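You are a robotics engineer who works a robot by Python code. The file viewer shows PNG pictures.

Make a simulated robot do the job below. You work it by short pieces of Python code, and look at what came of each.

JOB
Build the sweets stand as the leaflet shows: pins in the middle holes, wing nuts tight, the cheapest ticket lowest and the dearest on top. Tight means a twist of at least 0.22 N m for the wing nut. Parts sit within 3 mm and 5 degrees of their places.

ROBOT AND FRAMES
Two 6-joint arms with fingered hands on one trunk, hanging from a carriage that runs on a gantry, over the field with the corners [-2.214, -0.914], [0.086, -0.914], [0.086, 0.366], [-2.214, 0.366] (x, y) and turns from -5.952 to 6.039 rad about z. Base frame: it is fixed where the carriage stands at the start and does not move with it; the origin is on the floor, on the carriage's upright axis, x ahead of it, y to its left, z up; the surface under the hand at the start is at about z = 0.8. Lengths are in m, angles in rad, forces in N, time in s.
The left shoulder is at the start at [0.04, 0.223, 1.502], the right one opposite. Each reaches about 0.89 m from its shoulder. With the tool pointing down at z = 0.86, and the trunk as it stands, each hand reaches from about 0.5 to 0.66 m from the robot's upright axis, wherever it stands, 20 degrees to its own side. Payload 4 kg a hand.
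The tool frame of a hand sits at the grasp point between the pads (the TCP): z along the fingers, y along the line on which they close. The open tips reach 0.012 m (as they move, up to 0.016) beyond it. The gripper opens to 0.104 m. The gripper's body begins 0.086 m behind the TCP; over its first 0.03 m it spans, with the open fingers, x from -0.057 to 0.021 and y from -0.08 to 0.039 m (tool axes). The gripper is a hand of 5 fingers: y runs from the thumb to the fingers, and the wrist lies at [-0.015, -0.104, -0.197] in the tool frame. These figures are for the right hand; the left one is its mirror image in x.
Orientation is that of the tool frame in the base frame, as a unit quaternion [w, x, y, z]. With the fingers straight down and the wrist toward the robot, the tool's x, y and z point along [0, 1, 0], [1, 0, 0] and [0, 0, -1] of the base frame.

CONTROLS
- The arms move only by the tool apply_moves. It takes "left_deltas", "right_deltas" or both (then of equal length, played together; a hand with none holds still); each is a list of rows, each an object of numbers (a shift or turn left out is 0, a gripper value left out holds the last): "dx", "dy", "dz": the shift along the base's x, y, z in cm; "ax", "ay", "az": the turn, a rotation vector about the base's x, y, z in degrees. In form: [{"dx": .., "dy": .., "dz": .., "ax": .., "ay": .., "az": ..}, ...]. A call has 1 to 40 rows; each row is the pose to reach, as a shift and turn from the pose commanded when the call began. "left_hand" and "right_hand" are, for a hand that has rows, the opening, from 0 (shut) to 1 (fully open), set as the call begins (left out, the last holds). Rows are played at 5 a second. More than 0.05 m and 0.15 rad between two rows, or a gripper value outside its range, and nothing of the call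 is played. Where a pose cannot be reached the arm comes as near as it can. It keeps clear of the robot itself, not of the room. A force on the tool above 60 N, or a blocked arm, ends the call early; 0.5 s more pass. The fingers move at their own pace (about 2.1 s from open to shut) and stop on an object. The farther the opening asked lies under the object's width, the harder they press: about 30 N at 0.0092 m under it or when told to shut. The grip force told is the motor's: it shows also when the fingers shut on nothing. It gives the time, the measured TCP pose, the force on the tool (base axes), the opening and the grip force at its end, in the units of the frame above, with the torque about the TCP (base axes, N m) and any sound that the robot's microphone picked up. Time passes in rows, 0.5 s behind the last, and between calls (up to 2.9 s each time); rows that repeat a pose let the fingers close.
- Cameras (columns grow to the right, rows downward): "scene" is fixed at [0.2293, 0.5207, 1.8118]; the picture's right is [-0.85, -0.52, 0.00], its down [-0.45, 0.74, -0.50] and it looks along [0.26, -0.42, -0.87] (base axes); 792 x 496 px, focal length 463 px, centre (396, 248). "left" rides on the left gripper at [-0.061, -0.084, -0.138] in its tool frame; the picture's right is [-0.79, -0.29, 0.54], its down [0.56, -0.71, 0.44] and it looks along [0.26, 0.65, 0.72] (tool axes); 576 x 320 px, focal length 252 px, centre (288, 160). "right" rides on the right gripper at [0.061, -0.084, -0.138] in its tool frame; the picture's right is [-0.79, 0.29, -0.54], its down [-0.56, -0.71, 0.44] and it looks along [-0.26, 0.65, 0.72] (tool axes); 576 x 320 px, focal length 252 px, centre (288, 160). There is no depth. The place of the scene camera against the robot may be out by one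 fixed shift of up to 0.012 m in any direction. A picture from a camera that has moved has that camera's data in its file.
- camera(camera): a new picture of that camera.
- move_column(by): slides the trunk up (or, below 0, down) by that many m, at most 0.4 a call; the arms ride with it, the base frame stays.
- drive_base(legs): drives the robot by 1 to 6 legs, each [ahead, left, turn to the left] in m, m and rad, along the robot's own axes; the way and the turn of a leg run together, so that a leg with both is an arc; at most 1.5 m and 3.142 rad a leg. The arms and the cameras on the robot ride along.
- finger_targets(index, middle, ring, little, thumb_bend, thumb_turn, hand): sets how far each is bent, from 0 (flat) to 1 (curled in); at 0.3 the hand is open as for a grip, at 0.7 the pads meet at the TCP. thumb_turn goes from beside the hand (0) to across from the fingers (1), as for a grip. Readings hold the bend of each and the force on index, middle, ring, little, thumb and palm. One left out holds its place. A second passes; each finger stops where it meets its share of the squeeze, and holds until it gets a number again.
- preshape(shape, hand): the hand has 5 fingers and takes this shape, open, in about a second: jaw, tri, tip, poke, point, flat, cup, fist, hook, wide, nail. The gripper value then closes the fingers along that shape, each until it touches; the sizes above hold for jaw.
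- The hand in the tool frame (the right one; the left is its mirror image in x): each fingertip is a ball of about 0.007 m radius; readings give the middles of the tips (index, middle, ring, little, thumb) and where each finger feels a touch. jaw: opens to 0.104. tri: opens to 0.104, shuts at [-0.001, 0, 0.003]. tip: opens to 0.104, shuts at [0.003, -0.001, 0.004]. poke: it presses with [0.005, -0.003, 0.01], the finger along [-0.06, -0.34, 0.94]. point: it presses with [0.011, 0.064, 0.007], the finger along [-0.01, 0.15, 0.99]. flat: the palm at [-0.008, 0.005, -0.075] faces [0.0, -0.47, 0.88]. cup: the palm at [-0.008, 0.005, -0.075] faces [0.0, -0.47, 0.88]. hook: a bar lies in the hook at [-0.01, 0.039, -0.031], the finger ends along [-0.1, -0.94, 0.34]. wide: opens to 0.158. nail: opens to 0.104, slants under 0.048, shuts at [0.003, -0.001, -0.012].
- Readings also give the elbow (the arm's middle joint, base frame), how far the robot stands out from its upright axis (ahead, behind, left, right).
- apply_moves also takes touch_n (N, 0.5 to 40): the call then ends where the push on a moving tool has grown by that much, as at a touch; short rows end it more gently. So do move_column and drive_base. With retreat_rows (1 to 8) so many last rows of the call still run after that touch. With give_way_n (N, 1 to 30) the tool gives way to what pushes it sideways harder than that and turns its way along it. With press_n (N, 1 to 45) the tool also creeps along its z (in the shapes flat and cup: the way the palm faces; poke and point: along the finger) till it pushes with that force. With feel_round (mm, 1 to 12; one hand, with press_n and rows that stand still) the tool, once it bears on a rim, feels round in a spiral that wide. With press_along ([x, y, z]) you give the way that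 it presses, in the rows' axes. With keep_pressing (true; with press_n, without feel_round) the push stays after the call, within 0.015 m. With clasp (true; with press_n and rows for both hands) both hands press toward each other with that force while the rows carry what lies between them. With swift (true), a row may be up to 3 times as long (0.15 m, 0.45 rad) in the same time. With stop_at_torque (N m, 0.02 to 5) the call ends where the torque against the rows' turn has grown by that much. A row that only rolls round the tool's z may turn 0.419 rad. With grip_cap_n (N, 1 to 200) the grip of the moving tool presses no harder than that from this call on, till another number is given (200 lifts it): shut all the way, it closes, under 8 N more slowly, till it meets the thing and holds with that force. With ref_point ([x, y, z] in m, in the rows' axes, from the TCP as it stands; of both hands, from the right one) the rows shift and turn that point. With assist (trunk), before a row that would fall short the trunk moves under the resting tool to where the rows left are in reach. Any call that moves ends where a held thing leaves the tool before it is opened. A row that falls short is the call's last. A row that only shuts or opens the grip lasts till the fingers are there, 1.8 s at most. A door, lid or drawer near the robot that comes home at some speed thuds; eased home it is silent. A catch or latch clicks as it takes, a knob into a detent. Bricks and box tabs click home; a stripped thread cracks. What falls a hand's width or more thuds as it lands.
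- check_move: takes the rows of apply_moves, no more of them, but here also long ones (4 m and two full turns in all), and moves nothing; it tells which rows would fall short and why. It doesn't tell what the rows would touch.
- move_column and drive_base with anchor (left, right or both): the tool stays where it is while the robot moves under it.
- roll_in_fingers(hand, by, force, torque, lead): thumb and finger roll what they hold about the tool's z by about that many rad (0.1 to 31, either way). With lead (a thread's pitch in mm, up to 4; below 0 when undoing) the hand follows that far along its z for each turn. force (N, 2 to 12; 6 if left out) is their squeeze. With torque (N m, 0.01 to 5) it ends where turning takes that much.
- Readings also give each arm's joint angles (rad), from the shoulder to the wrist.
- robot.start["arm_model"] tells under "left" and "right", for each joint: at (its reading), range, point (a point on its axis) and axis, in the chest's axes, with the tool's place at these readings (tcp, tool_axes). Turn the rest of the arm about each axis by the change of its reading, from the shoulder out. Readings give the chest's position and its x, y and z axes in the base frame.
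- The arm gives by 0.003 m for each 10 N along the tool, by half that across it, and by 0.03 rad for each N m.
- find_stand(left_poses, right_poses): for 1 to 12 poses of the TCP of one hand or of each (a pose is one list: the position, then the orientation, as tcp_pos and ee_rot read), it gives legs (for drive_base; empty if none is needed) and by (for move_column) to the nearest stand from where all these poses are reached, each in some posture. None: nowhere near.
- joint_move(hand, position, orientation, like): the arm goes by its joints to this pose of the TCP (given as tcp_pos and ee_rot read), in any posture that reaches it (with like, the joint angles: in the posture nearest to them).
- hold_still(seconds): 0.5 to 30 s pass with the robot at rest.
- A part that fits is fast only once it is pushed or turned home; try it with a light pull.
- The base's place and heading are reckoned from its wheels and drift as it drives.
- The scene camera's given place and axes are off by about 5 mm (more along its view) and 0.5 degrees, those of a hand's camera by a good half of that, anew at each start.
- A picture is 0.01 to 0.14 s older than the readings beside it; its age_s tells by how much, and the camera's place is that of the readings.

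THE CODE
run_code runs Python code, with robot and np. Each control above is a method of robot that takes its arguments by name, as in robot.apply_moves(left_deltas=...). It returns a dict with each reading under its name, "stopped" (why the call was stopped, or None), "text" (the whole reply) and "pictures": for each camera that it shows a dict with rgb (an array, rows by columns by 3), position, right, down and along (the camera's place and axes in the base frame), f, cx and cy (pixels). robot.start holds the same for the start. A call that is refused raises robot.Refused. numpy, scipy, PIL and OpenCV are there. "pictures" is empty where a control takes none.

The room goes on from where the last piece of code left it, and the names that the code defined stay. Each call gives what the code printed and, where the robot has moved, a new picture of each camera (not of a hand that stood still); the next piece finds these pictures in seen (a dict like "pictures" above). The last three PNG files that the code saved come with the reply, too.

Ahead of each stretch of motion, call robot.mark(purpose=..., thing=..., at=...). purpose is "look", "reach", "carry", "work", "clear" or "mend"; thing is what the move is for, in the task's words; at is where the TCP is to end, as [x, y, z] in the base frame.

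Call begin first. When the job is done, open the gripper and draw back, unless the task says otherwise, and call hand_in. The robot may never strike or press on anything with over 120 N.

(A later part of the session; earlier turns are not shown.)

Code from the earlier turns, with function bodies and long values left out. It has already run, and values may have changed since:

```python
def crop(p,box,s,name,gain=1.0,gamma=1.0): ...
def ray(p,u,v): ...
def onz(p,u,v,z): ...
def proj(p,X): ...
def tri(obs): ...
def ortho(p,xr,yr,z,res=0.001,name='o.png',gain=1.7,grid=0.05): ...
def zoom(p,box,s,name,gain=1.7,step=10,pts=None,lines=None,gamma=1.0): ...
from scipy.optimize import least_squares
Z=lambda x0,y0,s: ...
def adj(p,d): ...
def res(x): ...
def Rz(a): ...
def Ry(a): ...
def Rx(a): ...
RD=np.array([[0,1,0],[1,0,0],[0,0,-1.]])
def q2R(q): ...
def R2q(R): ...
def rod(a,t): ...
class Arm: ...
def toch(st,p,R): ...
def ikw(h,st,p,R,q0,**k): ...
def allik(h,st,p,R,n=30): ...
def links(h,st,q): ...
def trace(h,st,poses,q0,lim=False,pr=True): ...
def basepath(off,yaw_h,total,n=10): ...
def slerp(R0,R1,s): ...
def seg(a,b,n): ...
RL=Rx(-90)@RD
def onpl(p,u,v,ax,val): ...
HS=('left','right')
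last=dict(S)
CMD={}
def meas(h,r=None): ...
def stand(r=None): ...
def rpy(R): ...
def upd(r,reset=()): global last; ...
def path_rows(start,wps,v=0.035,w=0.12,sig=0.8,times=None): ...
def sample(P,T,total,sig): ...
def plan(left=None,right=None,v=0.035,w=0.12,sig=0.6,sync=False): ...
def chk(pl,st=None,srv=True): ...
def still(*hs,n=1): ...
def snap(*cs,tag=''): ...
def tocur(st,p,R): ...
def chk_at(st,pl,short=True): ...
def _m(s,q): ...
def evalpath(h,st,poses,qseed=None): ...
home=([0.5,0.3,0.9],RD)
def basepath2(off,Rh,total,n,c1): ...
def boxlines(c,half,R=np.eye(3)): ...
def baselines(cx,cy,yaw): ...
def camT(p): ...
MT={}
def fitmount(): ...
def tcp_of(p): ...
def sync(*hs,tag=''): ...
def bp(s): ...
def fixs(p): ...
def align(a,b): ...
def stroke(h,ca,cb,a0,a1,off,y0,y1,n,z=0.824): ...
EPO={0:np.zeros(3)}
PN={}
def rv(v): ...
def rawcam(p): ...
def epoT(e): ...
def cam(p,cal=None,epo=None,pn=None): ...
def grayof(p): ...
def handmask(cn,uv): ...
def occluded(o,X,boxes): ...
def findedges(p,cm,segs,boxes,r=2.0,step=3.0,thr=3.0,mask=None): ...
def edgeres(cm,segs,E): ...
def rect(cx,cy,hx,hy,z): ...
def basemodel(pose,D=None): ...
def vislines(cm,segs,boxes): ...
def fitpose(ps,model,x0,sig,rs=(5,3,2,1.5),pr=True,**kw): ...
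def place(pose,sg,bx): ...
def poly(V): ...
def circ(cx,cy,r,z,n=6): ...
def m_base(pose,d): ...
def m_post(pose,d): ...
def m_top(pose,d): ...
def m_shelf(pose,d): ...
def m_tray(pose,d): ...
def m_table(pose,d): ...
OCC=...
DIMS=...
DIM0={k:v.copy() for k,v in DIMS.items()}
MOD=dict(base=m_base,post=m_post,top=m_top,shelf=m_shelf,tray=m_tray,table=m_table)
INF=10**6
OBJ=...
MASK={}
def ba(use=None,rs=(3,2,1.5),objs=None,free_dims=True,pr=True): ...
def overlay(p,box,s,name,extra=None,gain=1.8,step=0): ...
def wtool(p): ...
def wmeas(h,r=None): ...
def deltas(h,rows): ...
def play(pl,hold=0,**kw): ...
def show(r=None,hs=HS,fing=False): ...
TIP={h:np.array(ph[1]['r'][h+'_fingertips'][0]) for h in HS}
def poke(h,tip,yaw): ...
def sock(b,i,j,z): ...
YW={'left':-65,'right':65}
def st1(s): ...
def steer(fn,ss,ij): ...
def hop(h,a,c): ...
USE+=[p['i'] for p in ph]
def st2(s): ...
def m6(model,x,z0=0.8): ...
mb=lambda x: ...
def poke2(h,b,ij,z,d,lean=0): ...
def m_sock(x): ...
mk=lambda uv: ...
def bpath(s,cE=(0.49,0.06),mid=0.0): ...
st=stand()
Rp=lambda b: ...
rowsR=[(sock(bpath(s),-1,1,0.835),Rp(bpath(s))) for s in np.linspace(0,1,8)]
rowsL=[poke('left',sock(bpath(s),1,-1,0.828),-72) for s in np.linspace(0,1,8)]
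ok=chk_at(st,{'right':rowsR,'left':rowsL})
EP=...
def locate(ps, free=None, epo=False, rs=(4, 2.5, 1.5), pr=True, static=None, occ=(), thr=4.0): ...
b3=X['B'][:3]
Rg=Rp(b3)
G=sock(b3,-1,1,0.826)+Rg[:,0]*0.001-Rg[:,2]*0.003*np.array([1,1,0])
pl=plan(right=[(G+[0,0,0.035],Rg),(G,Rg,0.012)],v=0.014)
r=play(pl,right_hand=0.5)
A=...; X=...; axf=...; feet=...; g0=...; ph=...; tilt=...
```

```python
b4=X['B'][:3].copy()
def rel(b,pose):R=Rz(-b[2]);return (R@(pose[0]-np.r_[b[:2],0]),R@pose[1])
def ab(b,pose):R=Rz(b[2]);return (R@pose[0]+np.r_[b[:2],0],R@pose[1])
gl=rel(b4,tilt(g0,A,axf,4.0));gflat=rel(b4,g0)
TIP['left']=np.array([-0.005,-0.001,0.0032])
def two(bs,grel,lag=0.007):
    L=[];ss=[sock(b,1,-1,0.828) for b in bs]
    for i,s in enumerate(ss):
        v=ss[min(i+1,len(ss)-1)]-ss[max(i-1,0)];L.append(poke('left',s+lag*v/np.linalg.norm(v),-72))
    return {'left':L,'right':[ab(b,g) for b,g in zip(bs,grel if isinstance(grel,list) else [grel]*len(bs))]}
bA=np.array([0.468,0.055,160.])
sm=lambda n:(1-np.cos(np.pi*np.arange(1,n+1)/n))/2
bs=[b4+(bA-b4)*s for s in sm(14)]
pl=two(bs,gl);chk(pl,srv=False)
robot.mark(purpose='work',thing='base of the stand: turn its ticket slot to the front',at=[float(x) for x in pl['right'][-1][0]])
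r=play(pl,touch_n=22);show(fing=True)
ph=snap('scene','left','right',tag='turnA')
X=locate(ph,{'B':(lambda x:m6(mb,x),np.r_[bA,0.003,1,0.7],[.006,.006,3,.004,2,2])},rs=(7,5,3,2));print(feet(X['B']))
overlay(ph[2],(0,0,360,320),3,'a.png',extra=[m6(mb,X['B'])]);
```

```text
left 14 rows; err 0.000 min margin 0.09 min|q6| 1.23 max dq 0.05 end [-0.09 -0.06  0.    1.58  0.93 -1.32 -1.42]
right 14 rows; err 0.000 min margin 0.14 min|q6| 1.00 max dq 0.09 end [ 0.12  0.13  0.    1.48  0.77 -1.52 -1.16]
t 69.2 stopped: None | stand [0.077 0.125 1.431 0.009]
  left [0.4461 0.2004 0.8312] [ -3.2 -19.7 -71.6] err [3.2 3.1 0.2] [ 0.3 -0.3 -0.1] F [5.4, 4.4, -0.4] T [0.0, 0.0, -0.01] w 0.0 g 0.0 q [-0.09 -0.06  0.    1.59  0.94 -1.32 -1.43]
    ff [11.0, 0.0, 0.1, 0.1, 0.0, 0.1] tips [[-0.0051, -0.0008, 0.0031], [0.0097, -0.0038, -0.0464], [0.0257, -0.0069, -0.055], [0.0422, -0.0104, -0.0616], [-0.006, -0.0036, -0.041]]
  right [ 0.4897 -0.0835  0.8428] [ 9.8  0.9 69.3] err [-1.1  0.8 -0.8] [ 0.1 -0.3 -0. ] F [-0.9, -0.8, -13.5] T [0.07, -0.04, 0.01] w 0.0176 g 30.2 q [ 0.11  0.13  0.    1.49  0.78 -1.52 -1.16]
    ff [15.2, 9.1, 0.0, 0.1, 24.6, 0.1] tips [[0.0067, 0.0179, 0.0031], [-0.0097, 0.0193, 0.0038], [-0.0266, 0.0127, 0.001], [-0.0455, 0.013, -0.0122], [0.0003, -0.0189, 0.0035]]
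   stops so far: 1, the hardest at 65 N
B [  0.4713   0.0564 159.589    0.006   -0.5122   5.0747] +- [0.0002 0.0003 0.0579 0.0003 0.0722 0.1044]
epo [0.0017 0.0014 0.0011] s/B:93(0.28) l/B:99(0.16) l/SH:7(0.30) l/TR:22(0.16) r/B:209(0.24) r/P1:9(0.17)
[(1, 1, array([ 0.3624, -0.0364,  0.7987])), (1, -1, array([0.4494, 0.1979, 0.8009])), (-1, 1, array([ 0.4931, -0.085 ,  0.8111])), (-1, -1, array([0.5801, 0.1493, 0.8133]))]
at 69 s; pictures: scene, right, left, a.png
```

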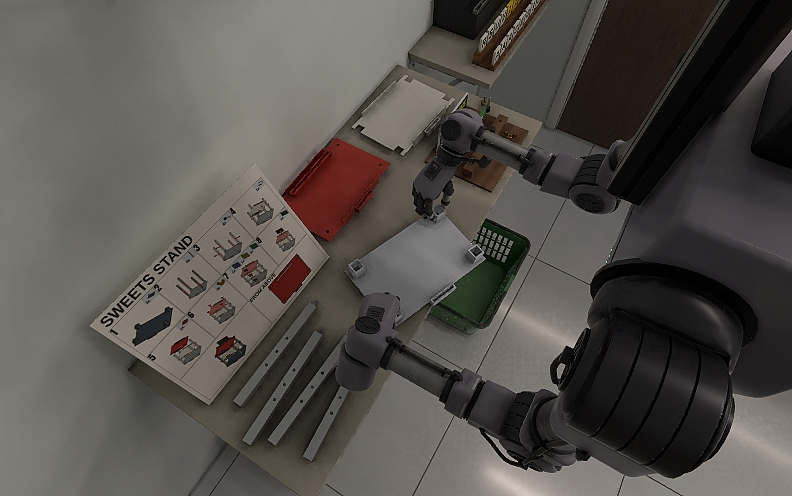

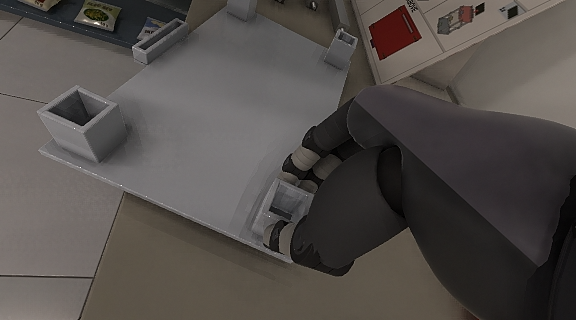

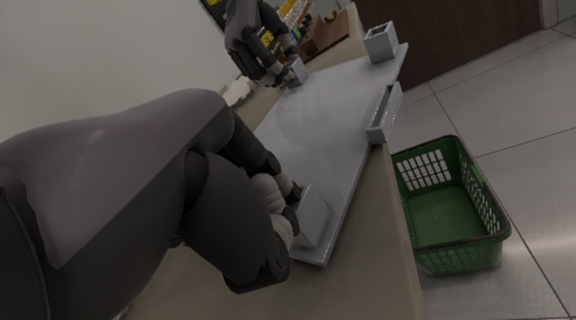

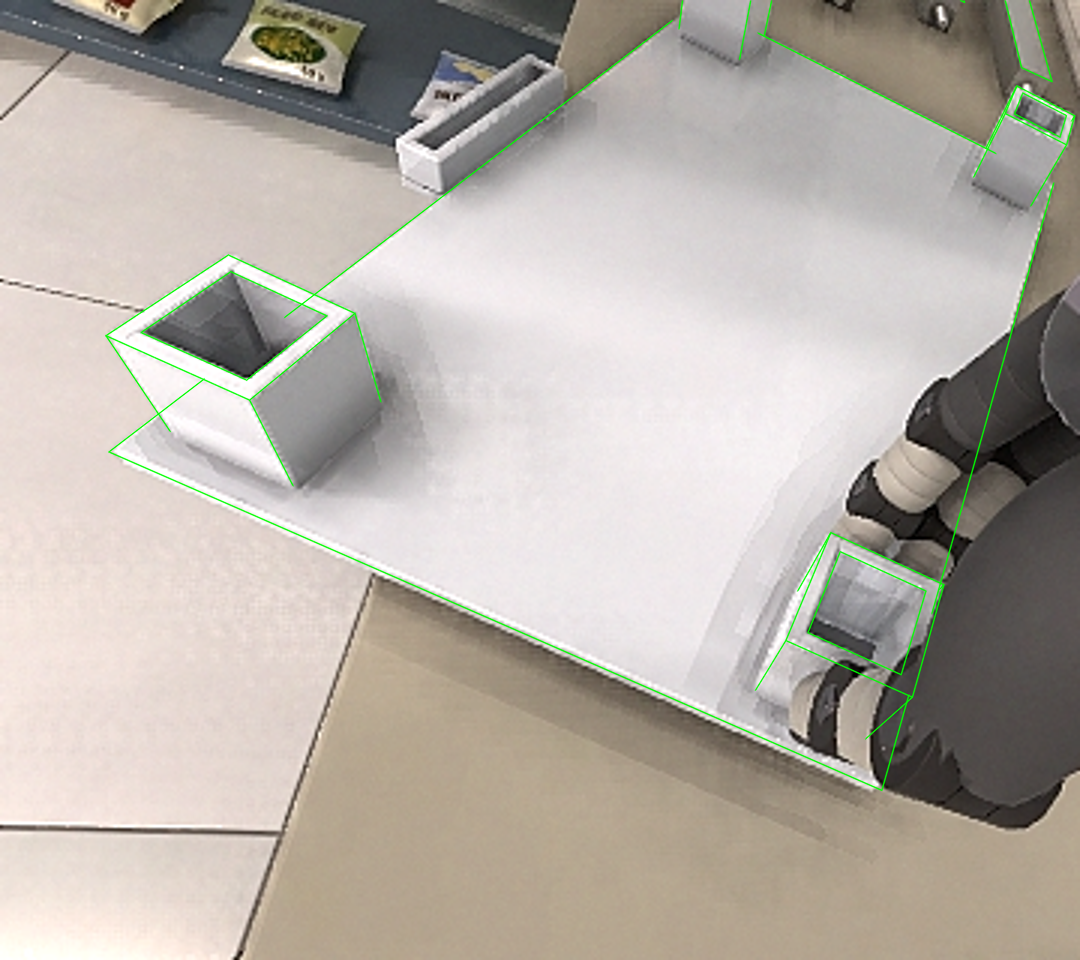

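```python
b5=X['B'][:3].copy()
pR=CMD['right'];dg=sock(b5,1,-1,0.8)-sock(b5,-1,1,0.83);dg/=np.linalg.norm(dg)
Rroll=rod(dg,np.radians(3))
print('corner (1,1) rises if positive:',(Rroll@(sock(b5,1,1,.8)-pR[0]))[2]-(sock(b5,1,1,.8)-pR[0])[2])
sL=sock(b5,1,-1,0.828)
pl={'left':[poke('left',sL+[d,0,0],-72) for d in (-0.003,0.002,0.007,0.011,0.014)],'right':[(pR[0]+[d,0,0],slerp(pR[1],Rroll@pR[1],s)) for d,s in ((0,.2),(0.001,.5),(0.003,.8),(0.005,1),(0.007,1))]}
r=play(pl,touch_n=25);show(fing=True)
ph=snap('scene','left','right',tag='turnB')
for x0 in ([0.006,-0.5,5],[0.005,2.2,0]):
    X=locate(ph,{'B':(lambda x:m6(mb,x),np.r_[b5+[0.005,0,0],x0],[.006,.006,3,.004,3,3])},rs=(7,5,3,2));print(feet(X['B']))
```

```text
corner (1,1) rises if positive: 0.006284041826539653
t 70.9 stopped: None | stand [0.074 0.123 1.43  0.009]
  left [0.463  0.2009 0.8318] [ -4.  -19.7 -71.7] err [-5.2  1.2  0.8] [ 0.1  0.4 -0.5] F [-7.1, 1.7, -0.4] T [0.01, 0.02, -0.06] w 0.0 g 0.0 q [-0.02 -0.05  0.    1.52  0.94 -1.32 -1.42]
    ff [7.2, 0.0, 0.0, 0.0, 0.0, 0.1] tips [[-0.0056, 0.002, 0.0032], [0.0097, -0.0038, -0.0464], [0.0257, -0.0069, -0.055], [0.0422, -0.0104, -0.0616], [-0.006, -0.0036, -0.041]]
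  right [ 0.4949 -0.0864  0.8432] [12.5  2.4 69.2] err [-2.9 -2.1 -0.4] [ 0.1 -0.1  0.1] F [1.0, -1.6, -12.7] T [0.03, 0.01, -0.03] w 0.0179 g 29.5 q [ 0.16  0.12  0.    1.43  0.75 -1.55 -1.14]
    ff [15.5, 9.0, 0.0, 0.0, 25.1, 0.0] tips [[0.0067, 0.0179, 0.0031], [-0.0107, 0.0181, 0.0036], [-0.0266, 0.0127, 0.001], [-0.0455, 0.013, -0.0122], [0.0003, -0.0189, 0.0035]]
   stops so far: 1, the hardest at 65 N
B [  0.4743   0.0547 158.3312   0.0035   1.1389   0.152 ] +- [0.0002 0.0003 0.0592 0.0003 0.0807 0.1275]
epo [0.0017 0.0014 0.0011] s/B:85(0.36) l/B:84(0.26) l/SH:8(0.25) l/TR:23(0.11) r/B:159(0.25) r/P1:7(0.24)
[(1, 1, array([ 0.3631, -0.0356,  0.8058])), (1, -1, array([0.4554, 0.1967, 0.8008])), (-1, 1, array([ 0.4932, -0.0873,  0.8061])), (-1, -1, array([0.5855, 0.145 , 0.8012]))]
B [  0.474    0.0549 158.3389   0.0058   2.1329   0.0027] +- [0.0002 0.0003 0.0576 0.0003 0.0672 0.0973]
epo [0.0017 0.0014 0.0011] s/B:95(0.22) l/B:103(0.18) l/SH:7(0.24) l/TR:23(0.09) r/B:200(0.24) r/P1:7(0.11)
[(1, 1, array([ 0.3628, -0.0353,  0.8104])), (1, -1, array([0.455 , 0.1968, 0.8011])), (-1, 1, array([ 0.4929, -0.087 ,  0.8105])), (-1, -1, array([0.5851, 0.1452, 0.8012]))]
at 71 s; pictures: scene, right, left
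```

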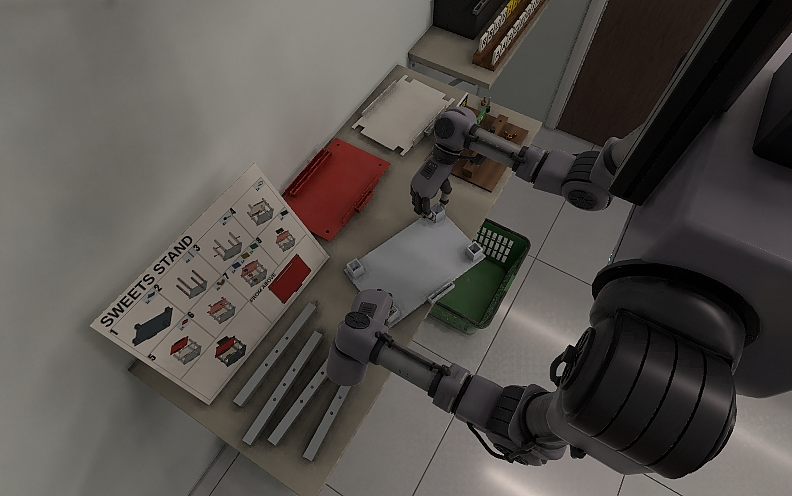

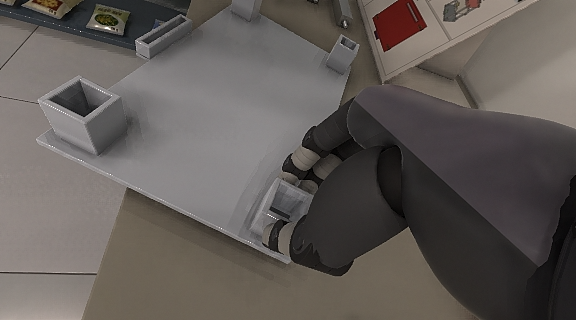

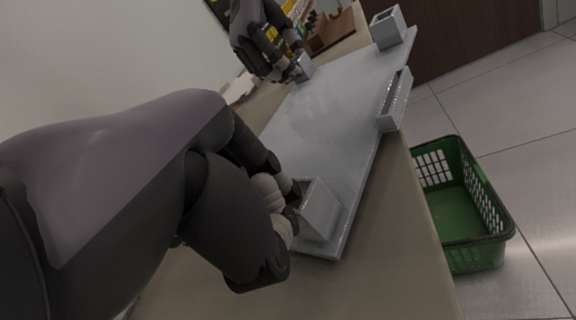

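```python
b6=X['B'][:3].copy();piv=sock(b6,1,-1,0);cur=rel(b6,CMD['right'])
def about(b,pv,th):
    c=pv[:2]+(Rz(th-b[2])@np.r_[b[:2]-pv[:2],0])[:2];return np.r_[c,th]
bs=[about(b6,piv,b6[2]+(173.5-b6[2])*s) for s in sm(7)]
pL=CMD['left'];pl={'right':[ab(b,cur) for b in bs],'left':[(pL[0]+[-0.003*s,0,0],pL[1]) for s in sm(7)]};chk(pl,srv=False)
r=play(pl,touch_n=20);show()
if not r['stopped']:
    b7=bs[-1];dn=ab(b7,(gflat[0]+[0,0,0.0025],gflat[1]))
    pl=plan(right=[dn],v=0.004,w=0.03,sig=0.5);play(pl);show(fing=True)
    ph=snap('scene','left','right',tag='down')
    X=locate(ph,{'B':(lambda x:m6(mb,x),np.r_[b7,0,0,0],[.006,.006,3,.004,3,3])},rs=(7,5,3,2));print(feet(X['B']))
```

```text
right 7 rows; err 0.000 min margin 0.23 min|q6| 1.56 max dq 0.13 end [ 0.56  0.03  0.    0.84  0.65 -1.56 -1.47]
left 7 rows; err 0.000 min margin 0.15 min|q6| 1.31 max dq 0.02 end [-0.02 -0.05  0.    1.51  0.95 -1.31 -1.42]
t 74.4 stopped: None | stand [0.076 0.124 1.43  0.009]
  left [0.4653 0.2011 0.8305] [ -3.6 -19.9 -71.4] err [ 0.1  1.4 -0.5] [-0.1 -0.  -0.1] F [0.4, 1.8, 0.1] T [0.02, 0.02, -0.01] w 0.0 g 0.1 q [-0.02 -0.05  0.    1.52  0.95 -1.32 -1.43]
  right [ 0.5687 -0.0645  0.8428] [12.5  2.1 84.2] err [-1.1 -1.2 -0.8] [ 0.4 -0.1 -0.1] F [1.1, -2.2, -12.7] T [0.07, -0.05, -0.08] w 0.0179 g 29.9 q [ 0.53  0.04  0.    0.88  0.66 -1.57 -1.46]
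   stops so far: 1, the hardest at 65 N
t 76.3 stopped: None | stand [0.076 0.124 1.43  0.009]
  left [0.4653 0.2006 0.8302] [ -3.6 -19.9 -71.4] err [ 0.1  0.9 -0.8] [-0.1 -0.  -0.1] F [-0.4, 0.3, 0.3] T [-0.02, 0.06, -0.06] w 0.0 g 0.0 q [-0.02 -0.05  0.    1.52  0.95 -1.32 -1.43]
    ff [0.0, 0.0, 0.0, 0.1, 0.1, 0.1] tips [[-0.0044, 0.0008, 0.003], [0.0097, -0.0038, -0.0464], [0.0257, -0.0069, -0.055], [0.0422, -0.0104, -0.0616], [-0.006, -0.0036, -0.041]]
  right [ 0.5655 -0.0672  0.8323] [10.2 -2.8 83.1] err [0.7 0.5 3.6] [-0.1  0.2  0.3] F [-0.9, -1.0, -0.1] T [-0.14, 0.05, -0.05] w 0.0187 g 29.8 q [ 0.5   0.08  0.    0.89  0.78 -1.52 -1.52]
    ff [16.9, 9.4, 0.0, 0.0, 27.1, 0.1] tips [[0.0067, 0.0179, 0.0031], [-0.0107, 0.0181, 0.0036], [-0.0266, 0.0127, 0.001], [-0.0455, 0.013, -0.0122], [-0.0002, -0.0194, 0.0015]]
   stops so far: 1, the hardest at 65 N
B [  0.5117   0.0646 172.3271   0.0003  -0.0427   0.1816] +- [0.0002 0.0003 0.0537 0.0003 0.0739 0.1133]
epo [0.0017 0.0014 0.0011] s/B:96(0.26) l/B:89(0.24) l/SH:8(0.45) l/TR:25(0.07) r/B:216(0.24) r/P1:19(0.20)
[(1, 1, array([ 0.4256, -0.0499,  0.7999])), (1, -1, array([0.459 , 0.1978, 0.8001])), (-1, 1, array([ 0.5644, -0.0686,  0.8004])), (-1, -1, array([0.5977, 0.1792, 0.8006]))]
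at 76 s; pictures: scene, right
```

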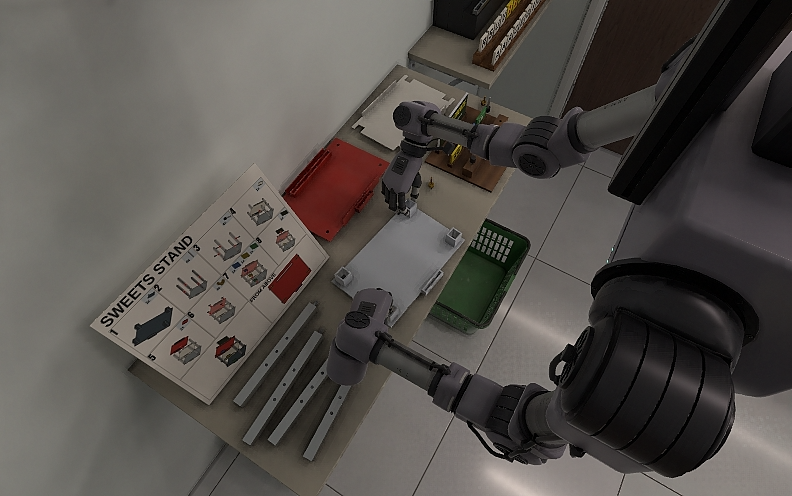

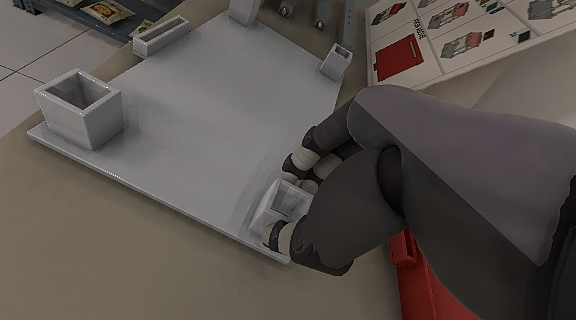

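```python
b8=X['B'][:3].copy();cur=rel(b8,CMD['right']);bE=np.array([0.505,0.062,180.3])
bs=[b8+(bE-b8)*s for s in sm(6)];pl=two(bs,cur);pl['right']=[(p+[0.004*min(1,(i+1)/3),0,0],R) for i,(p,R) in enumerate(pl['right'])];chk(pl,srv=False)
r=play(pl,touch_n=25);show(fing=True)
ph=snap('scene','left','right',tag='final_base')
X=locate(ph,{'B':(mb,bE,[.006,.006,3])},rs=(7,5,3,2))
```

```text
left 6 rows; err 0.000 min margin 0.11 min|q6| 1.31 max dq 0.03 end [-0.11 -0.09  0.    1.61  0.9  -1.32 -1.43]
right 6 rows; err 0.000 min margin 0.02 min|q6| 1.40 max dq 0.13 end [ 0.8   0.05  0.    0.32  0.74 -1.4  -1.8 ]
t 78.3 stopped: None | stand [0.077 0.124 1.43  0.009]
  left [0.4373 0.1881 0.8319] [ -3.3 -20.  -71.5] err [4.3 3.  0.9] [-0.1 -0.4  0. ] F [10.0, 2.8, 1.3] T [0.0, 0.04, -0.02] w 0.0 g 0.0 q [-0.11 -0.09  0.    1.6   0.91 -1.31 -1.43]
    ff [13.4, 0.1, 0.1, 0.0, 0.0, 0.1] tips [[-0.0053, -0.0009, 0.0026], [0.0097, -0.0038, -0.0464], [0.0257, -0.0069, -0.055], [0.0422, -0.0104, -0.0616], [-0.006, -0.0036, -0.041]]
  right [ 0.5775 -0.0632  0.8323] [10.4 -2.8 90.7] err [-2.5 -1.5  3.6] [-0.1  0.4 -0.1] F [-8.9, -0.9, 1.2] T [-0.04, 0.03, 0.0] w 0.0189 g 29.6 q [ 0.69  0.06  0.    0.55  0.74 -1.49 -1.72]
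    ff [17.4, 9.3, 0.0, 0.0, 27.5, 0.0] tips [[0.0067, 0.0179, 0.0031], [-0.0107, 0.0181, 0.0036], [-0.0266, 0.0127, 0.001], [-0.0455, 0.013, -0.0122], [0.0019, -0.0195, 0.0016]]
   stops so far: 1, the hardest at 65 N
B [  0.5071   0.0621 179.0898] +- [0.0002 0.0003 0.0528]
epo [0.0017 0.0014 0.0011] s/B:95(0.19) l/B:66(0.20) l/SH:10(0.17) l/TR:23(0.14) r/B:211(0.27) r/P1:24(0.08) r/P2:8(0.21) r/P3:8(0.07)
at 78 s; pictures: scene, right, left
```

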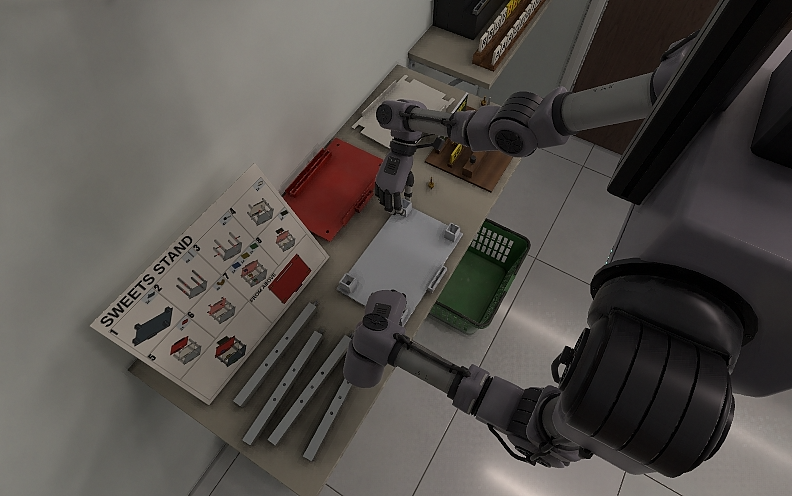

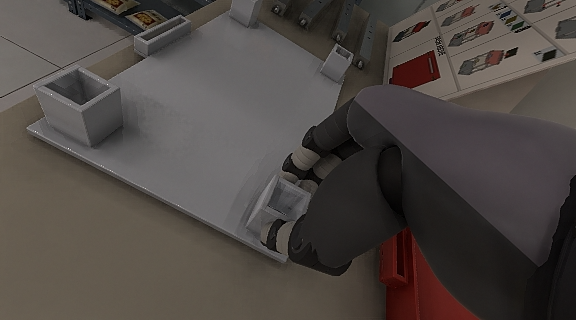

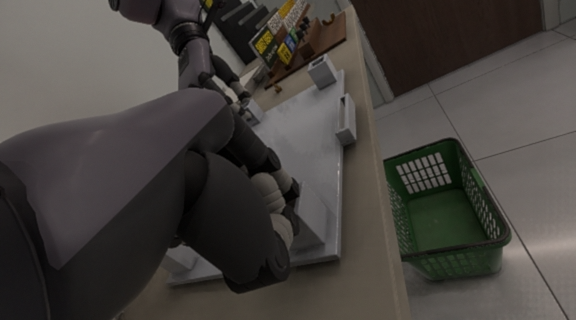

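```python
BS=X['B'].copy();BS[2]-=180;OBJ['B']=['base',BS,ph[0]['i'],INF];USE+=[p['i'] for p in ph]
def postgrip(k,s=0.005,z=0.8135):
    x=OBJ[k][1];return (np.r_[x[:2],z]+Rz(x[2])@[0,-s,0],Rz(x[2])@RD)
for y0 in (-0.07,-0.09,-0.11,-0.13):
  for z in (1.40,1.43):
    st=[0.078,y0,z,0.005];o=['pick %.2f'%evalpath('left',st,[postgrip(k) for k in('P4','P3','P2','P1')])[0]]
    for ij in((1,-1),(-1,-1),(1,1),(-1,1)):
        B=(sock(BS,*ij,1.02),RL);m,qs=evalpath('left',st,seg(home,B,4)+[(sock(BS,*ij,0.94),RL)]);o.append('%.2f(q5 %.2f q2 %.2f)'%(m,qs[-1][4],qs[-2][1]))
    print(y0,z,*o)
```

```text
-0.07 1.4 pick 0.58 0.12(q5 1.64 q2 -0.08) 0.10(q5 1.65 q2 -0.10) 0.60(q5 2.15 q2 0.56) 0.27(q5 2.43 q2 0.81)
-0.07 1.43 pick 0.56 0.14(q5 1.75 q2 -0.06) 0.13(q5 1.73 q2 -0.07) 0.32(q5 2.13 q2 0.52) 0.34(q5 2.38 q2 0.73)
-0.09 1.4 pick 0.62 0.18(q5 1.69 q2 -0.02) 0.19(q5 1.71 q2 -0.01) 0.55(q5 2.17 q2 0.59) 0.21(q5 2.46 q2 0.85)
-0.09 1.43 pick 0.49 0.19(q5 1.78 q2 -0.01) 0.20(q5 1.79 q2 0.00) 0.05(q5 2.11 q2 0.55) 0.30(q5 2.41 q2 0.76)
-0.11 1.4 pick 0.61 0.24(q5 1.73 q2 0.04) 0.27(q5 1.77 q2 0.07) 0.44(q5 2.18 q2 0.62) 0.17(q5 2.49 q2 0.88)
-0.11 1.43 pick 0.38 0.24(q5 1.82 q2 0.04) 0.28(q5 1.85 q2 0.08) -9.00(q5 2.13 q2 0.57) 0.26(q5 2.43 q2 0.79)
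-0.13 1.4 pick 0.51 0.30(q5 1.78 q2 0.10) 0.35(q5 1.84 q2 0.16) 0.28(q5 2.16 q2 0.64) 0.14(q5 2.51 q2 0.90)
-0.13 1.43 pick 0.20 0.30(q5 1.85 q2 0.10) 0.34(q5 1.90 q2 0.16) -9.00(q5 2.11 q2 0.60) 0.23(q5 2.44 q2 0.81)
at 78 s; pictures: none, as the robot has not moved
```

```python
robot.mark(purpose='clear',thing='base of the stand',at=[0.46,-0.08,0.97])
play(still('right'),right_hand=0.45)
pR,RR_=CMD['right'];g4=postgrip('P4');dy=-0.194
pl=plan(left=[poke('left',sock(BS,-1,1,0.831),-72)+(0.008,),poke('left',sock(BS,-1,1,0.885),-72)+(0.025,),(g4[0]+[0,-0.02,0.09],g4[1])],right=[(pR+[-0.004,0,0.05],RR_,0.025),([0.46,-0.265-dy,0.97],Rz(72)@RD)]);chk(pl)
robot.mark(purpose='reach',thing='first post',at=[float(x) for x in g4[0]])
play(pl);show()
upd(robot.preshape(shape='jaw',hand='left'))
upd(robot.drive_base(legs=[[0,dy,0]],anchor='left'));EP=4;EPO[4]=EPO[3].copy();show()
ph=snap('scene','left','right',tag='p4hover')
locate(ph,epo=True)
```

```text
left 18 rows; err 0.000 min margin 0.10 min|q6| 1.02 max dq 0.13 end [-0.31 -0.09  0.    2.   -0.11 -1.04  0.05]
right 18 rows; err 0.000 min margin 0.16 min|q6| 1.45 max dq 0.15 end [-0.05  0.14  0.    2.09  0.75 -1.72 -0.99]
every row is in reach
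left fingertips at the last pose, as now bent (base frame): [[0.45, 0.379, 0.901], [0.445, 0.393, 0.951], [0.44, 0.409, 0.959], [0.436, 0.425, 0.966], [0.447, 0.377, 0.945]]
right fingertips at the last pose, as now bent (base frame): [[0.461, -0.041, 0.966], [0.478, -0.047, 0.966], [0.495, -0.053, 0.969], [0.516, -0.059, 0.982], [0.45, -0.104, 0.967]]
t 85.7 stopped: None | stand [0.077 0.124 1.43  0.009]
  left [0.4515 0.3853 0.9051] [ 0.2 -0.2  4.7] err [1.1 0.6 1.6] [ 0.2 -0.2 -0.3] F [0.6, 0.4, 0.0] T [-0.02, 0.0, -0.02] w 0.0 g 0.0 q [-0.32 -0.09  0.    2.   -0.11 -1.03  0.04]
  right [ 0.4605 -0.0713  0.9714] [-0.1 -0.  72.1] err [ 0.5 -0.3  1.4] [-0.  -0.1  0.1] F [-0.1, -0.4, 0.4] T [0.02, -0.03, 0.02] w 0.0474 g 0.0 q [-0.05  0.14  0.    2.09  0.75 -1.72 -0.98]
   stops so far: 1, the hardest at 65 N
t 91.1 stopped: None | stand [ 0.079 -0.069  1.431  0.013]
  left [0.4494 0.3876 0.9049] [-0.  -0.2  4.8] err [-1.   2.9  1.4] [ 0.  -0.2 -0.1] F [0.2, 0.3, -1.1] T [0.01, 0.02, 0.02] w 0.1039 g 0.0 q [-0.41  0.66  0.    1.85  0.39 -0.76  0.35]
  right [ 0.4625 -0.2632  0.9719] [-0.1 -0.  72.2] err [   2.5 -192.2    1.9] [-0.  -0.1  0.2] F [0.1, 1.6, -0.3] T [-0.02, 0.04, 0.0] w 0.0474 g 0.1 q [-0.05  0.14  0.    2.09  0.75 -1.72 -0.98]
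   stops so far: 1, the hardest at 65 N
epo [0.0021 0.0002 0.0017] l/P1:18(0.31) l/P2:11(0.32) l/P3:17(0.27) l/P4:21(0.12) l/B:68(0.24) r/P1:16(0.28) r/P2:6(0.05) r/TR:16(0.36) r/B:105(0.28)
at 91 s; pictures: scene, right, left
```

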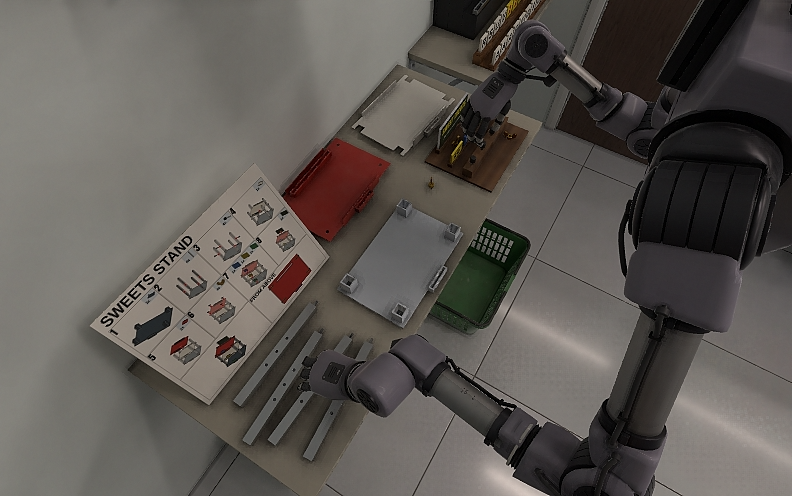

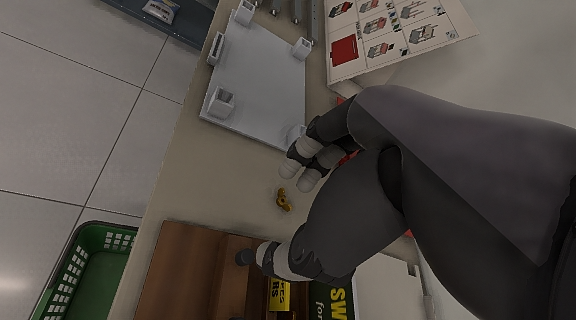

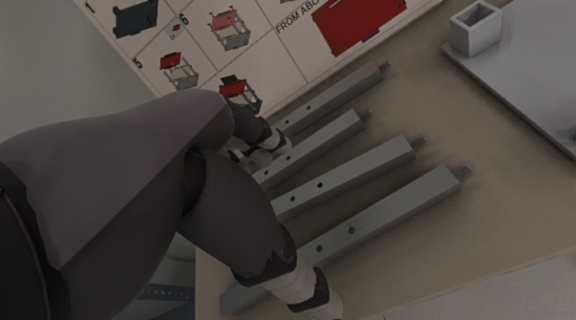

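```python
USE+=[p['i'] for p in ph];DIM0['post']=np.array([.01,.13,.82])
ba(rs=(2.5,1.5))
overlay(ph[1],(200,0,576,320),3.5,'a.png');overlay(ph[2],(170,0,360,220),5,'b.png');
```

```text
r 2.5 n 4953 med 0.12121394315413474
r 1.5 n 4662 med 0.10117892399948124
scene [ 0.012  -0.0016 -0.0019  0.0086 -0.0031 -0.0061] +- [0.0015 0.0011 0.0014 0.001  0.0013 0.0013]
left [-0.0017  0.0012 -0.0006  0.0008  0.003  -0.0019] +- [0.0006 0.0006 0.0006 0.0011 0.0012 0.001 ]
right [-0.0002  0.0011  0.0002 -0.0041 -0.0019  0.0009] +- [0.0006 0.0006 0.0006 0.0011 0.0011 0.0011]
('e', 0) [0. 0. 0.] +- [0. 0. 0.]
('e', 1) [ 0.002   0.0021 -0.0005] +- [0.0006 0.0006 0.0012]
('e', 2) [ 0.0021  0.0023 -0.0008] +- [0.0007 0.0007 0.0016]
('e', 3) [0.0024 0.0009 0.0003] +- [0.0007 0.0008 0.0017]
('e', 4) [ 0.0028  0.0006 -0.0008] +- [0.0007 0.0007 0.0014]
('d', 'base') [0.0921 0.147  0.8084 0.0141 0.0106 0.8425] +- 
('d', 'post') [0.0101 0.1296 0.8213] +- 
('d', 'top') [0.0925 0.1448 0.8156] +- 
('d', 'shelf') [0.0924 0.1353 0.8154 0.0591 0.0808 0.1138] +- 
('d', 'tray') [0.1031 0.125  0.8082] +- 
('d', 'table') [-0.55] +- 
('o', 'B0') [ 0.5308  0.0176 -3.9788] +- 
('o', 'B1') [0.5288 0.0429 0.9842] +- 
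('o', 'P1') [ 0.6239  0.4014 -1.1391] +- 
('o', 'P2') [0.5656 0.4495 2.1926] +- 
('o', 'P3') [ 0.5126  0.4235 -2.3619] +- 
('o', 'P4') [0.4507 0.4107 4.9946] +- 
('o', 'T') [ 0.7785 -0.0323  0.0538] +- 
('o', 'SH') [ 0.7515 -0.3591 -4.682 ] +- 
('o', 'TR') [ 0.5111 -0.3624  0.0124] +- 
('o', 'B2') [ 0.4896  0.0396 92.6005] +- 
('o', 'B') [ 0.5076  0.0627 -0.7484] +- 
pn rms [0.0005 0.0005 0.0004 0.001  0.0009 0.001 ]
at 91 s; pictures: a.png, b.png
```

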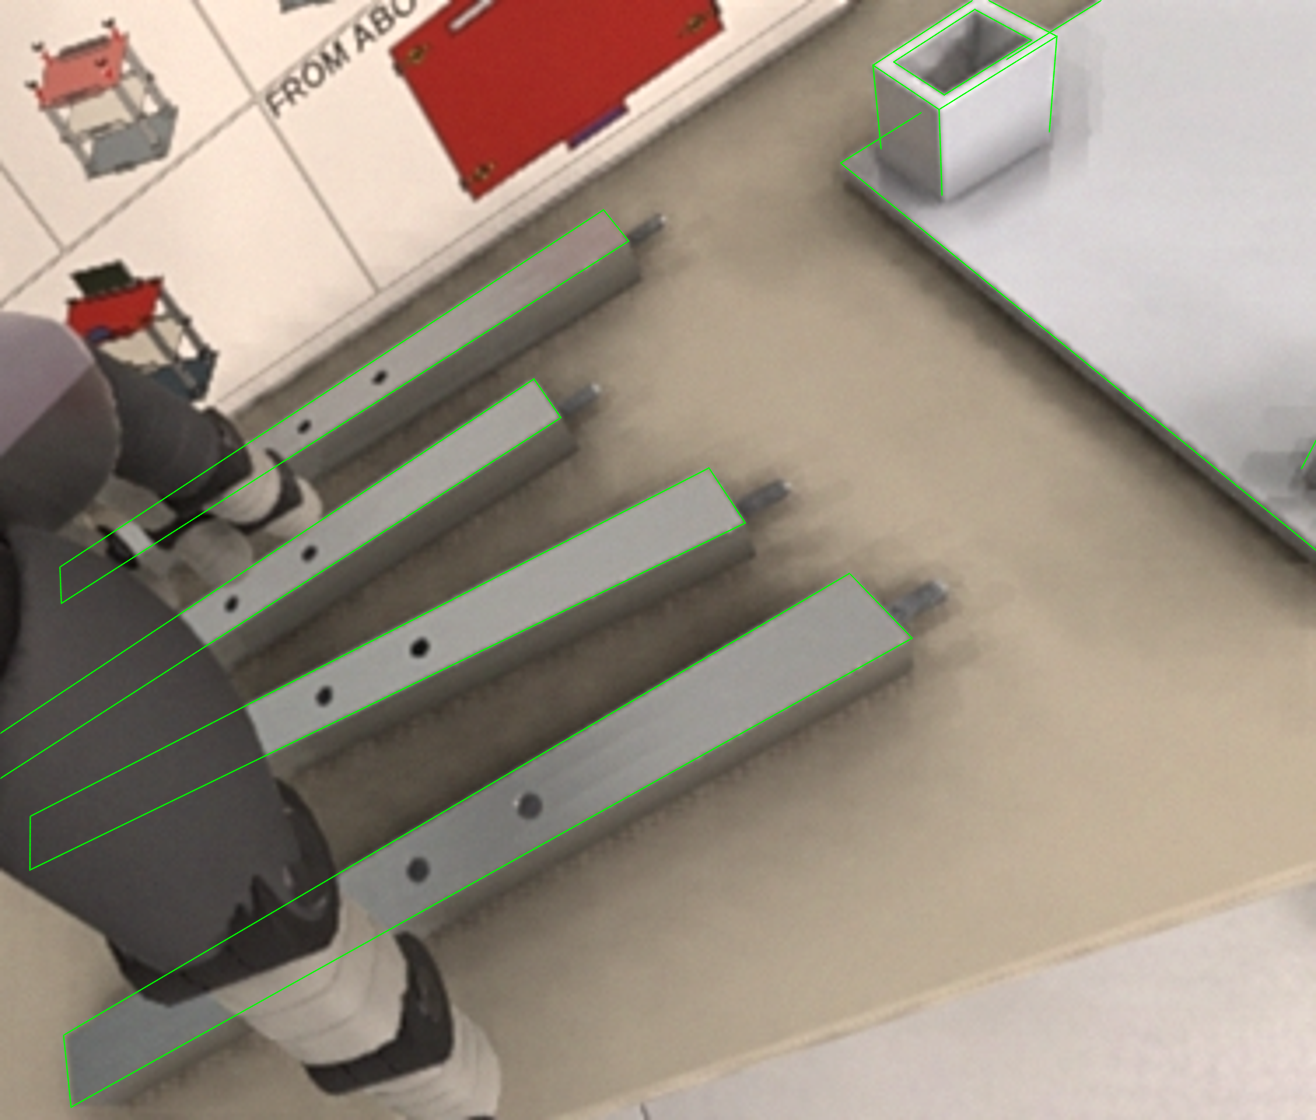

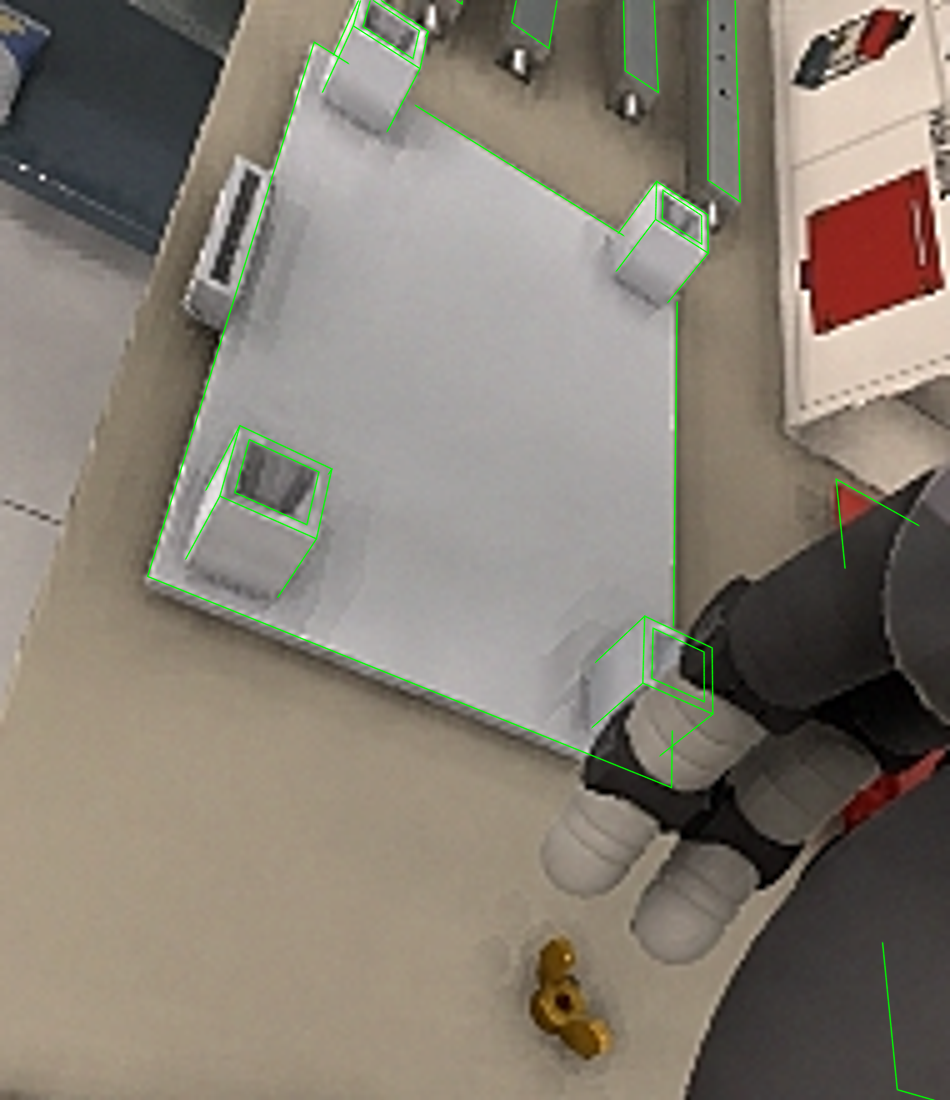

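```python
BS=OBJ['B'][1]
for h,p in zip(HS,ph[1:]):CMD[h]=wtool(p)
def camat(h,pose):
    t,Rm=MT[h];Rc=pose[1]@Rm;return dict(position=pose[0]+pose[1]@t,right=Rc[:,0],down=Rc[:,1],along=Rc[:,2],f=252.5,cx=288,cy=160)
for pos,yaw,pit in (([0.47,-0.25,0.93],55,0),([0.47,-0.25,0.93],55,15),([0.47,-0.25,0.95],50,20),([0.47,-0.24,0.92],60,20),([0.49,-0.24,0.93],60,25),([0.49,-0.22,0.93],55,25)):
    pose=(np.array(pos),Rz(yaw)@Ry(-pit)@RD);cm=camat('right',pose);m,qs=evalpath('right',stand(),[pose],last['right_joint angles'])
    print(pos,yaw,pit,'m %.2f'%m,cm['position'],[np.round(proj(cm,sock(BS,i,j,z))).astype(int).tolist() for i,j in((1,-1),(-1,-1),(1,1),(-1,1)) for z in(0.843,0.94)])
```

```text
[0.47, -0.25, 0.93] 55 0 m 0.21 [ 0.3719 -0.2838  1.068 ] [[285, 98], [330, 47], [183, 72], [211, -6], [258, -11], [286, -69], [176, -54], [193, -136]]
[0.47, -0.25, 0.93] 55 15 m 0.41 [ 0.353  -0.3107  1.0416] [[261, 130], [301, 81], [163, 103], [198, 29], [227, 41], [252, -4], [153, 3], [174, -59]]
[0.47, -0.25, 0.95] 50 20 m 0.42 [ 0.3422 -0.3074  1.0509] [[236, 143], [273, 95], [134, 124], [168, 51], [195, 55], [218, 11], [114, 19], [134, -42]]
[0.47, -0.24, 0.92] 60 20 m 0.44 [ 0.3541 -0.3187  1.0209] [[269, 147], [311, 98], [174, 115], [214, 42], [238, 66], [264, 25], [170, 28], [194, -26]]
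[0.49, -0.24, 0.93] 60 25 m 0.49 [ 0.3699 -0.3259  1.0196] [[247, 159], [287, 108], [145, 125], [185, 50], [217, 80], [242, 40], [147, 42], [171, -10]]
[0.49, -0.22, 0.93] 55 25 m 0.39 [ 0.3629 -0.2951  1.0196] [[241, 162], [283, 109], [130, 135], [173, 53], [203, 75], [228, 32], [123, 36], [147, -23]]
at 91 s; pictures: none, as the robot has not moved
```

```python
g=postgrip('P4');OBS=(np.array([0.48,-0.245,0.94]),Rz(58)@Ry(-22)@RD)
pl=plan(left=[(g[0]+[0,0,0.035],g[1],0.011),(g[0],g[1],0.012)],right=[OBS]);chk(pl,srv=False)
robot.mark(purpose='reach',thing='first post',at=[float(x) for x in g[0]])
r=play(pl,left_hand=0.33);show()
pa=snap('left',tag='p4open')
if np.linalg.norm(r['left_force'])<4:
    play(still('left'),left_hand=0.0);show(hs=['left'],fing=True)
    ph=snap('left','right',tag='p4grip')
    OBJ['P4'][3]=pa['i'];USE+=[pa['i'],ph[1]['i']]
    X=locate(ph,{'P':(lambda x:m_post(x,DIMS['post']),OBJ['P4'][1],[.003,.003,2])});print(OBJ['P4'][1],wtool(ph[0])[0]-CMD['left'][0])
```

```text
left 11 rows; err 0.000 min margin 0.67 min|q6| 0.60 max dq 0.04 end [-0.26  0.51  0.    1.5   0.48 -0.6   0.06]
right 11 rows; err 0.000 min margin 0.29 min|q6| 1.11 max dq 0.08 end [-0.22  0.28  0.    1.99  1.11 -1.11 -1.01]
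t 94.5 stopped: None | stand [ 0.079 -0.07   1.43   0.012]
  left [0.451  0.4032 0.8162] [-0.1 -0.4  4.9] err [-0.2 -2.5  2.7] [-0.1 -0.4 -0.1] F [0.1, 0.3, 1.6] T [0.04, -0.1, 0.07] w 0.0459 g 0.2 q [-0.28  0.51  0.    1.52  0.47 -0.59  0.08]
  right [ 0.4791 -0.2464  0.9403] [ -0.  -21.8  58.3] err [-0.9 -1.4  0.3] [-0.2  0.1  0.3] F [-0.5, -0.7, -0.3] T [0.06, -0.03, 0.02] w 0.0474 g 0.0 q [-0.23  0.3   0.    2.    1.12 -1.11 -1.01]
   stops so far: 1, the hardest at 65 N
t 95.8 stopped: None | stand [ 0.079 -0.069  1.43   0.013]
  left [0.4523 0.4064 0.8146] [0.1 0.1 5.1] err [1.1 0.7 1.1] [0.1 0.1 0.1] F [0.3, -0.6, 0.3] T [0.01, -0.04, -0.02] w 0.0155 g 9.8 q [-0.28  0.51  0.    1.52  0.47 -0.6   0.08]
    ff [1.1, 0.2, 0.0, 0.2, 0.9, 0.0] tips [[-0.0066, 0.0121, 0.0041], [0.0099, 0.0153, 0.0038], [0.0282, 0.0203, 0.0005], [0.0464, 0.012, -0.0129], [0.0003, -0.0226, 0.0027]]
   stops so far: 1, the hardest at 65 N
P [0.4539 0.4128 5.4223] +- [0.0013 0.0025 0.8997]
epo [ 0.0028  0.0006 -0.0008] l/P1:15(0.14) l/P2:13(0.09) l/P3:15(0.10) r/P:9(0.49) r/P1:16(0.04) r/P2:20(0.06) r/P3:11(0.19) r/T:9(0.48) r/TR:10(0.24) r/B:149(0.19)
[0.4507 0.4107 4.9946] [ 0.0002 -0.      0.0018]
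at 96 s; pictures: scene, right, left
```

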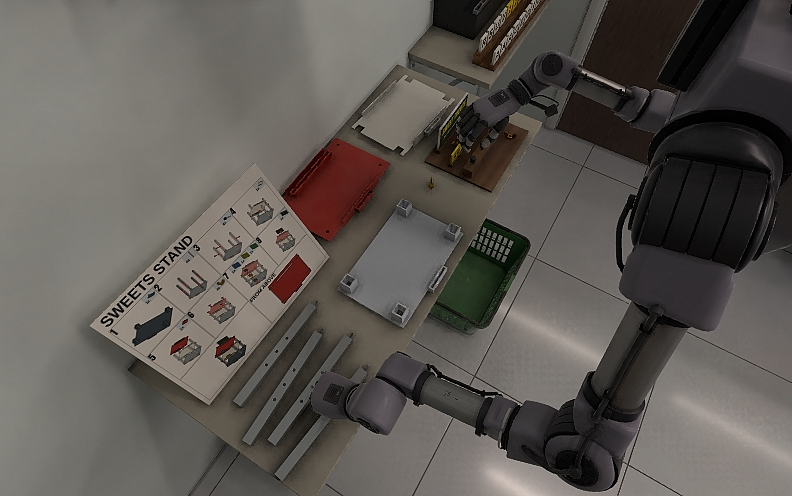

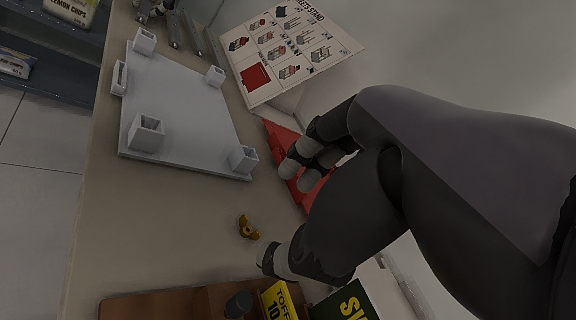

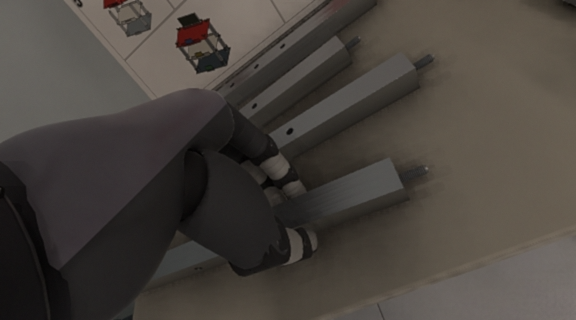

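```python
ps_=snap('scene','left',tag='p4moved');show(hs=['left'],fing=True)
overlay(pa,(130,0,576,320),3,'a.png',gain=2.2);zoom(cam(ps_[1]),(130,0,576,320),3,'b.png',gain=2.2,step=0);zoom(cam(ps_[0]),(215,285,415,496),5,'c.png',step=20);
print(pa['r']['left_fingertips'],pa['r']['left_finger forces'],pa['r']['text'][-400:])
```

```text
t 95.8 stopped: None | stand [ 0.079 -0.069  1.43   0.013]
  left [0.4523 0.4064 0.8146] [0.1 0.1 5.1] err [1.1 0.7 1.1] [0.1 0.1 0.1] F [0.3, -0.6, 0.3] T [0.01, -0.04, -0.02] w 0.0155 g 9.8 q [-0.28  0.51  0.    1.52  0.47 -0.6   0.08]
    ff [1.1, 0.2, 0.0, 0.2, 0.9, 0.0] tips [[-0.0066, 0.0121, 0.0041], [0.0099, 0.0153, 0.0038], [0.0282, 0.0203, 0.0005], [0.0464, 0.012, -0.0129], [0.0003, -0.0226, 0.0027]]
   stops so far: 1, the hardest at 65 N
[[-0.0087, 0.0392, 0.0065], [0.0098, 0.0335, 0.0057], [0.0277, 0.0241, 0.0001], [0.048, 0.0245, -0.012], [-0.0001, -0.0243, 0.0031]] [0.0, 2.9, 0.1, 0.0, 0.0, 0.1]  the tool's z of: [2.094, -3.142]
right joints allow a turn about the tool's z of: [1.047, -1.222]
trunk travel left (down, up): [-0.603, 0.197]
robot x, y, heading: [0.0801, -0.0655, 0.012]
stands out: [0.46, 0.094, 0.532, 0.391]
chest position: [0.0792, -0.0696, 1.4296]
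chest axes: [[0.9999, 0.0124, -0.0005], [-0.0124, 0.9999, -0.0008], [0.0005, 0.0008, 1.0]]
stops so far: 1, the hardest at 65 N
at 96 s; pictures: a.png, b.png, c.png
```

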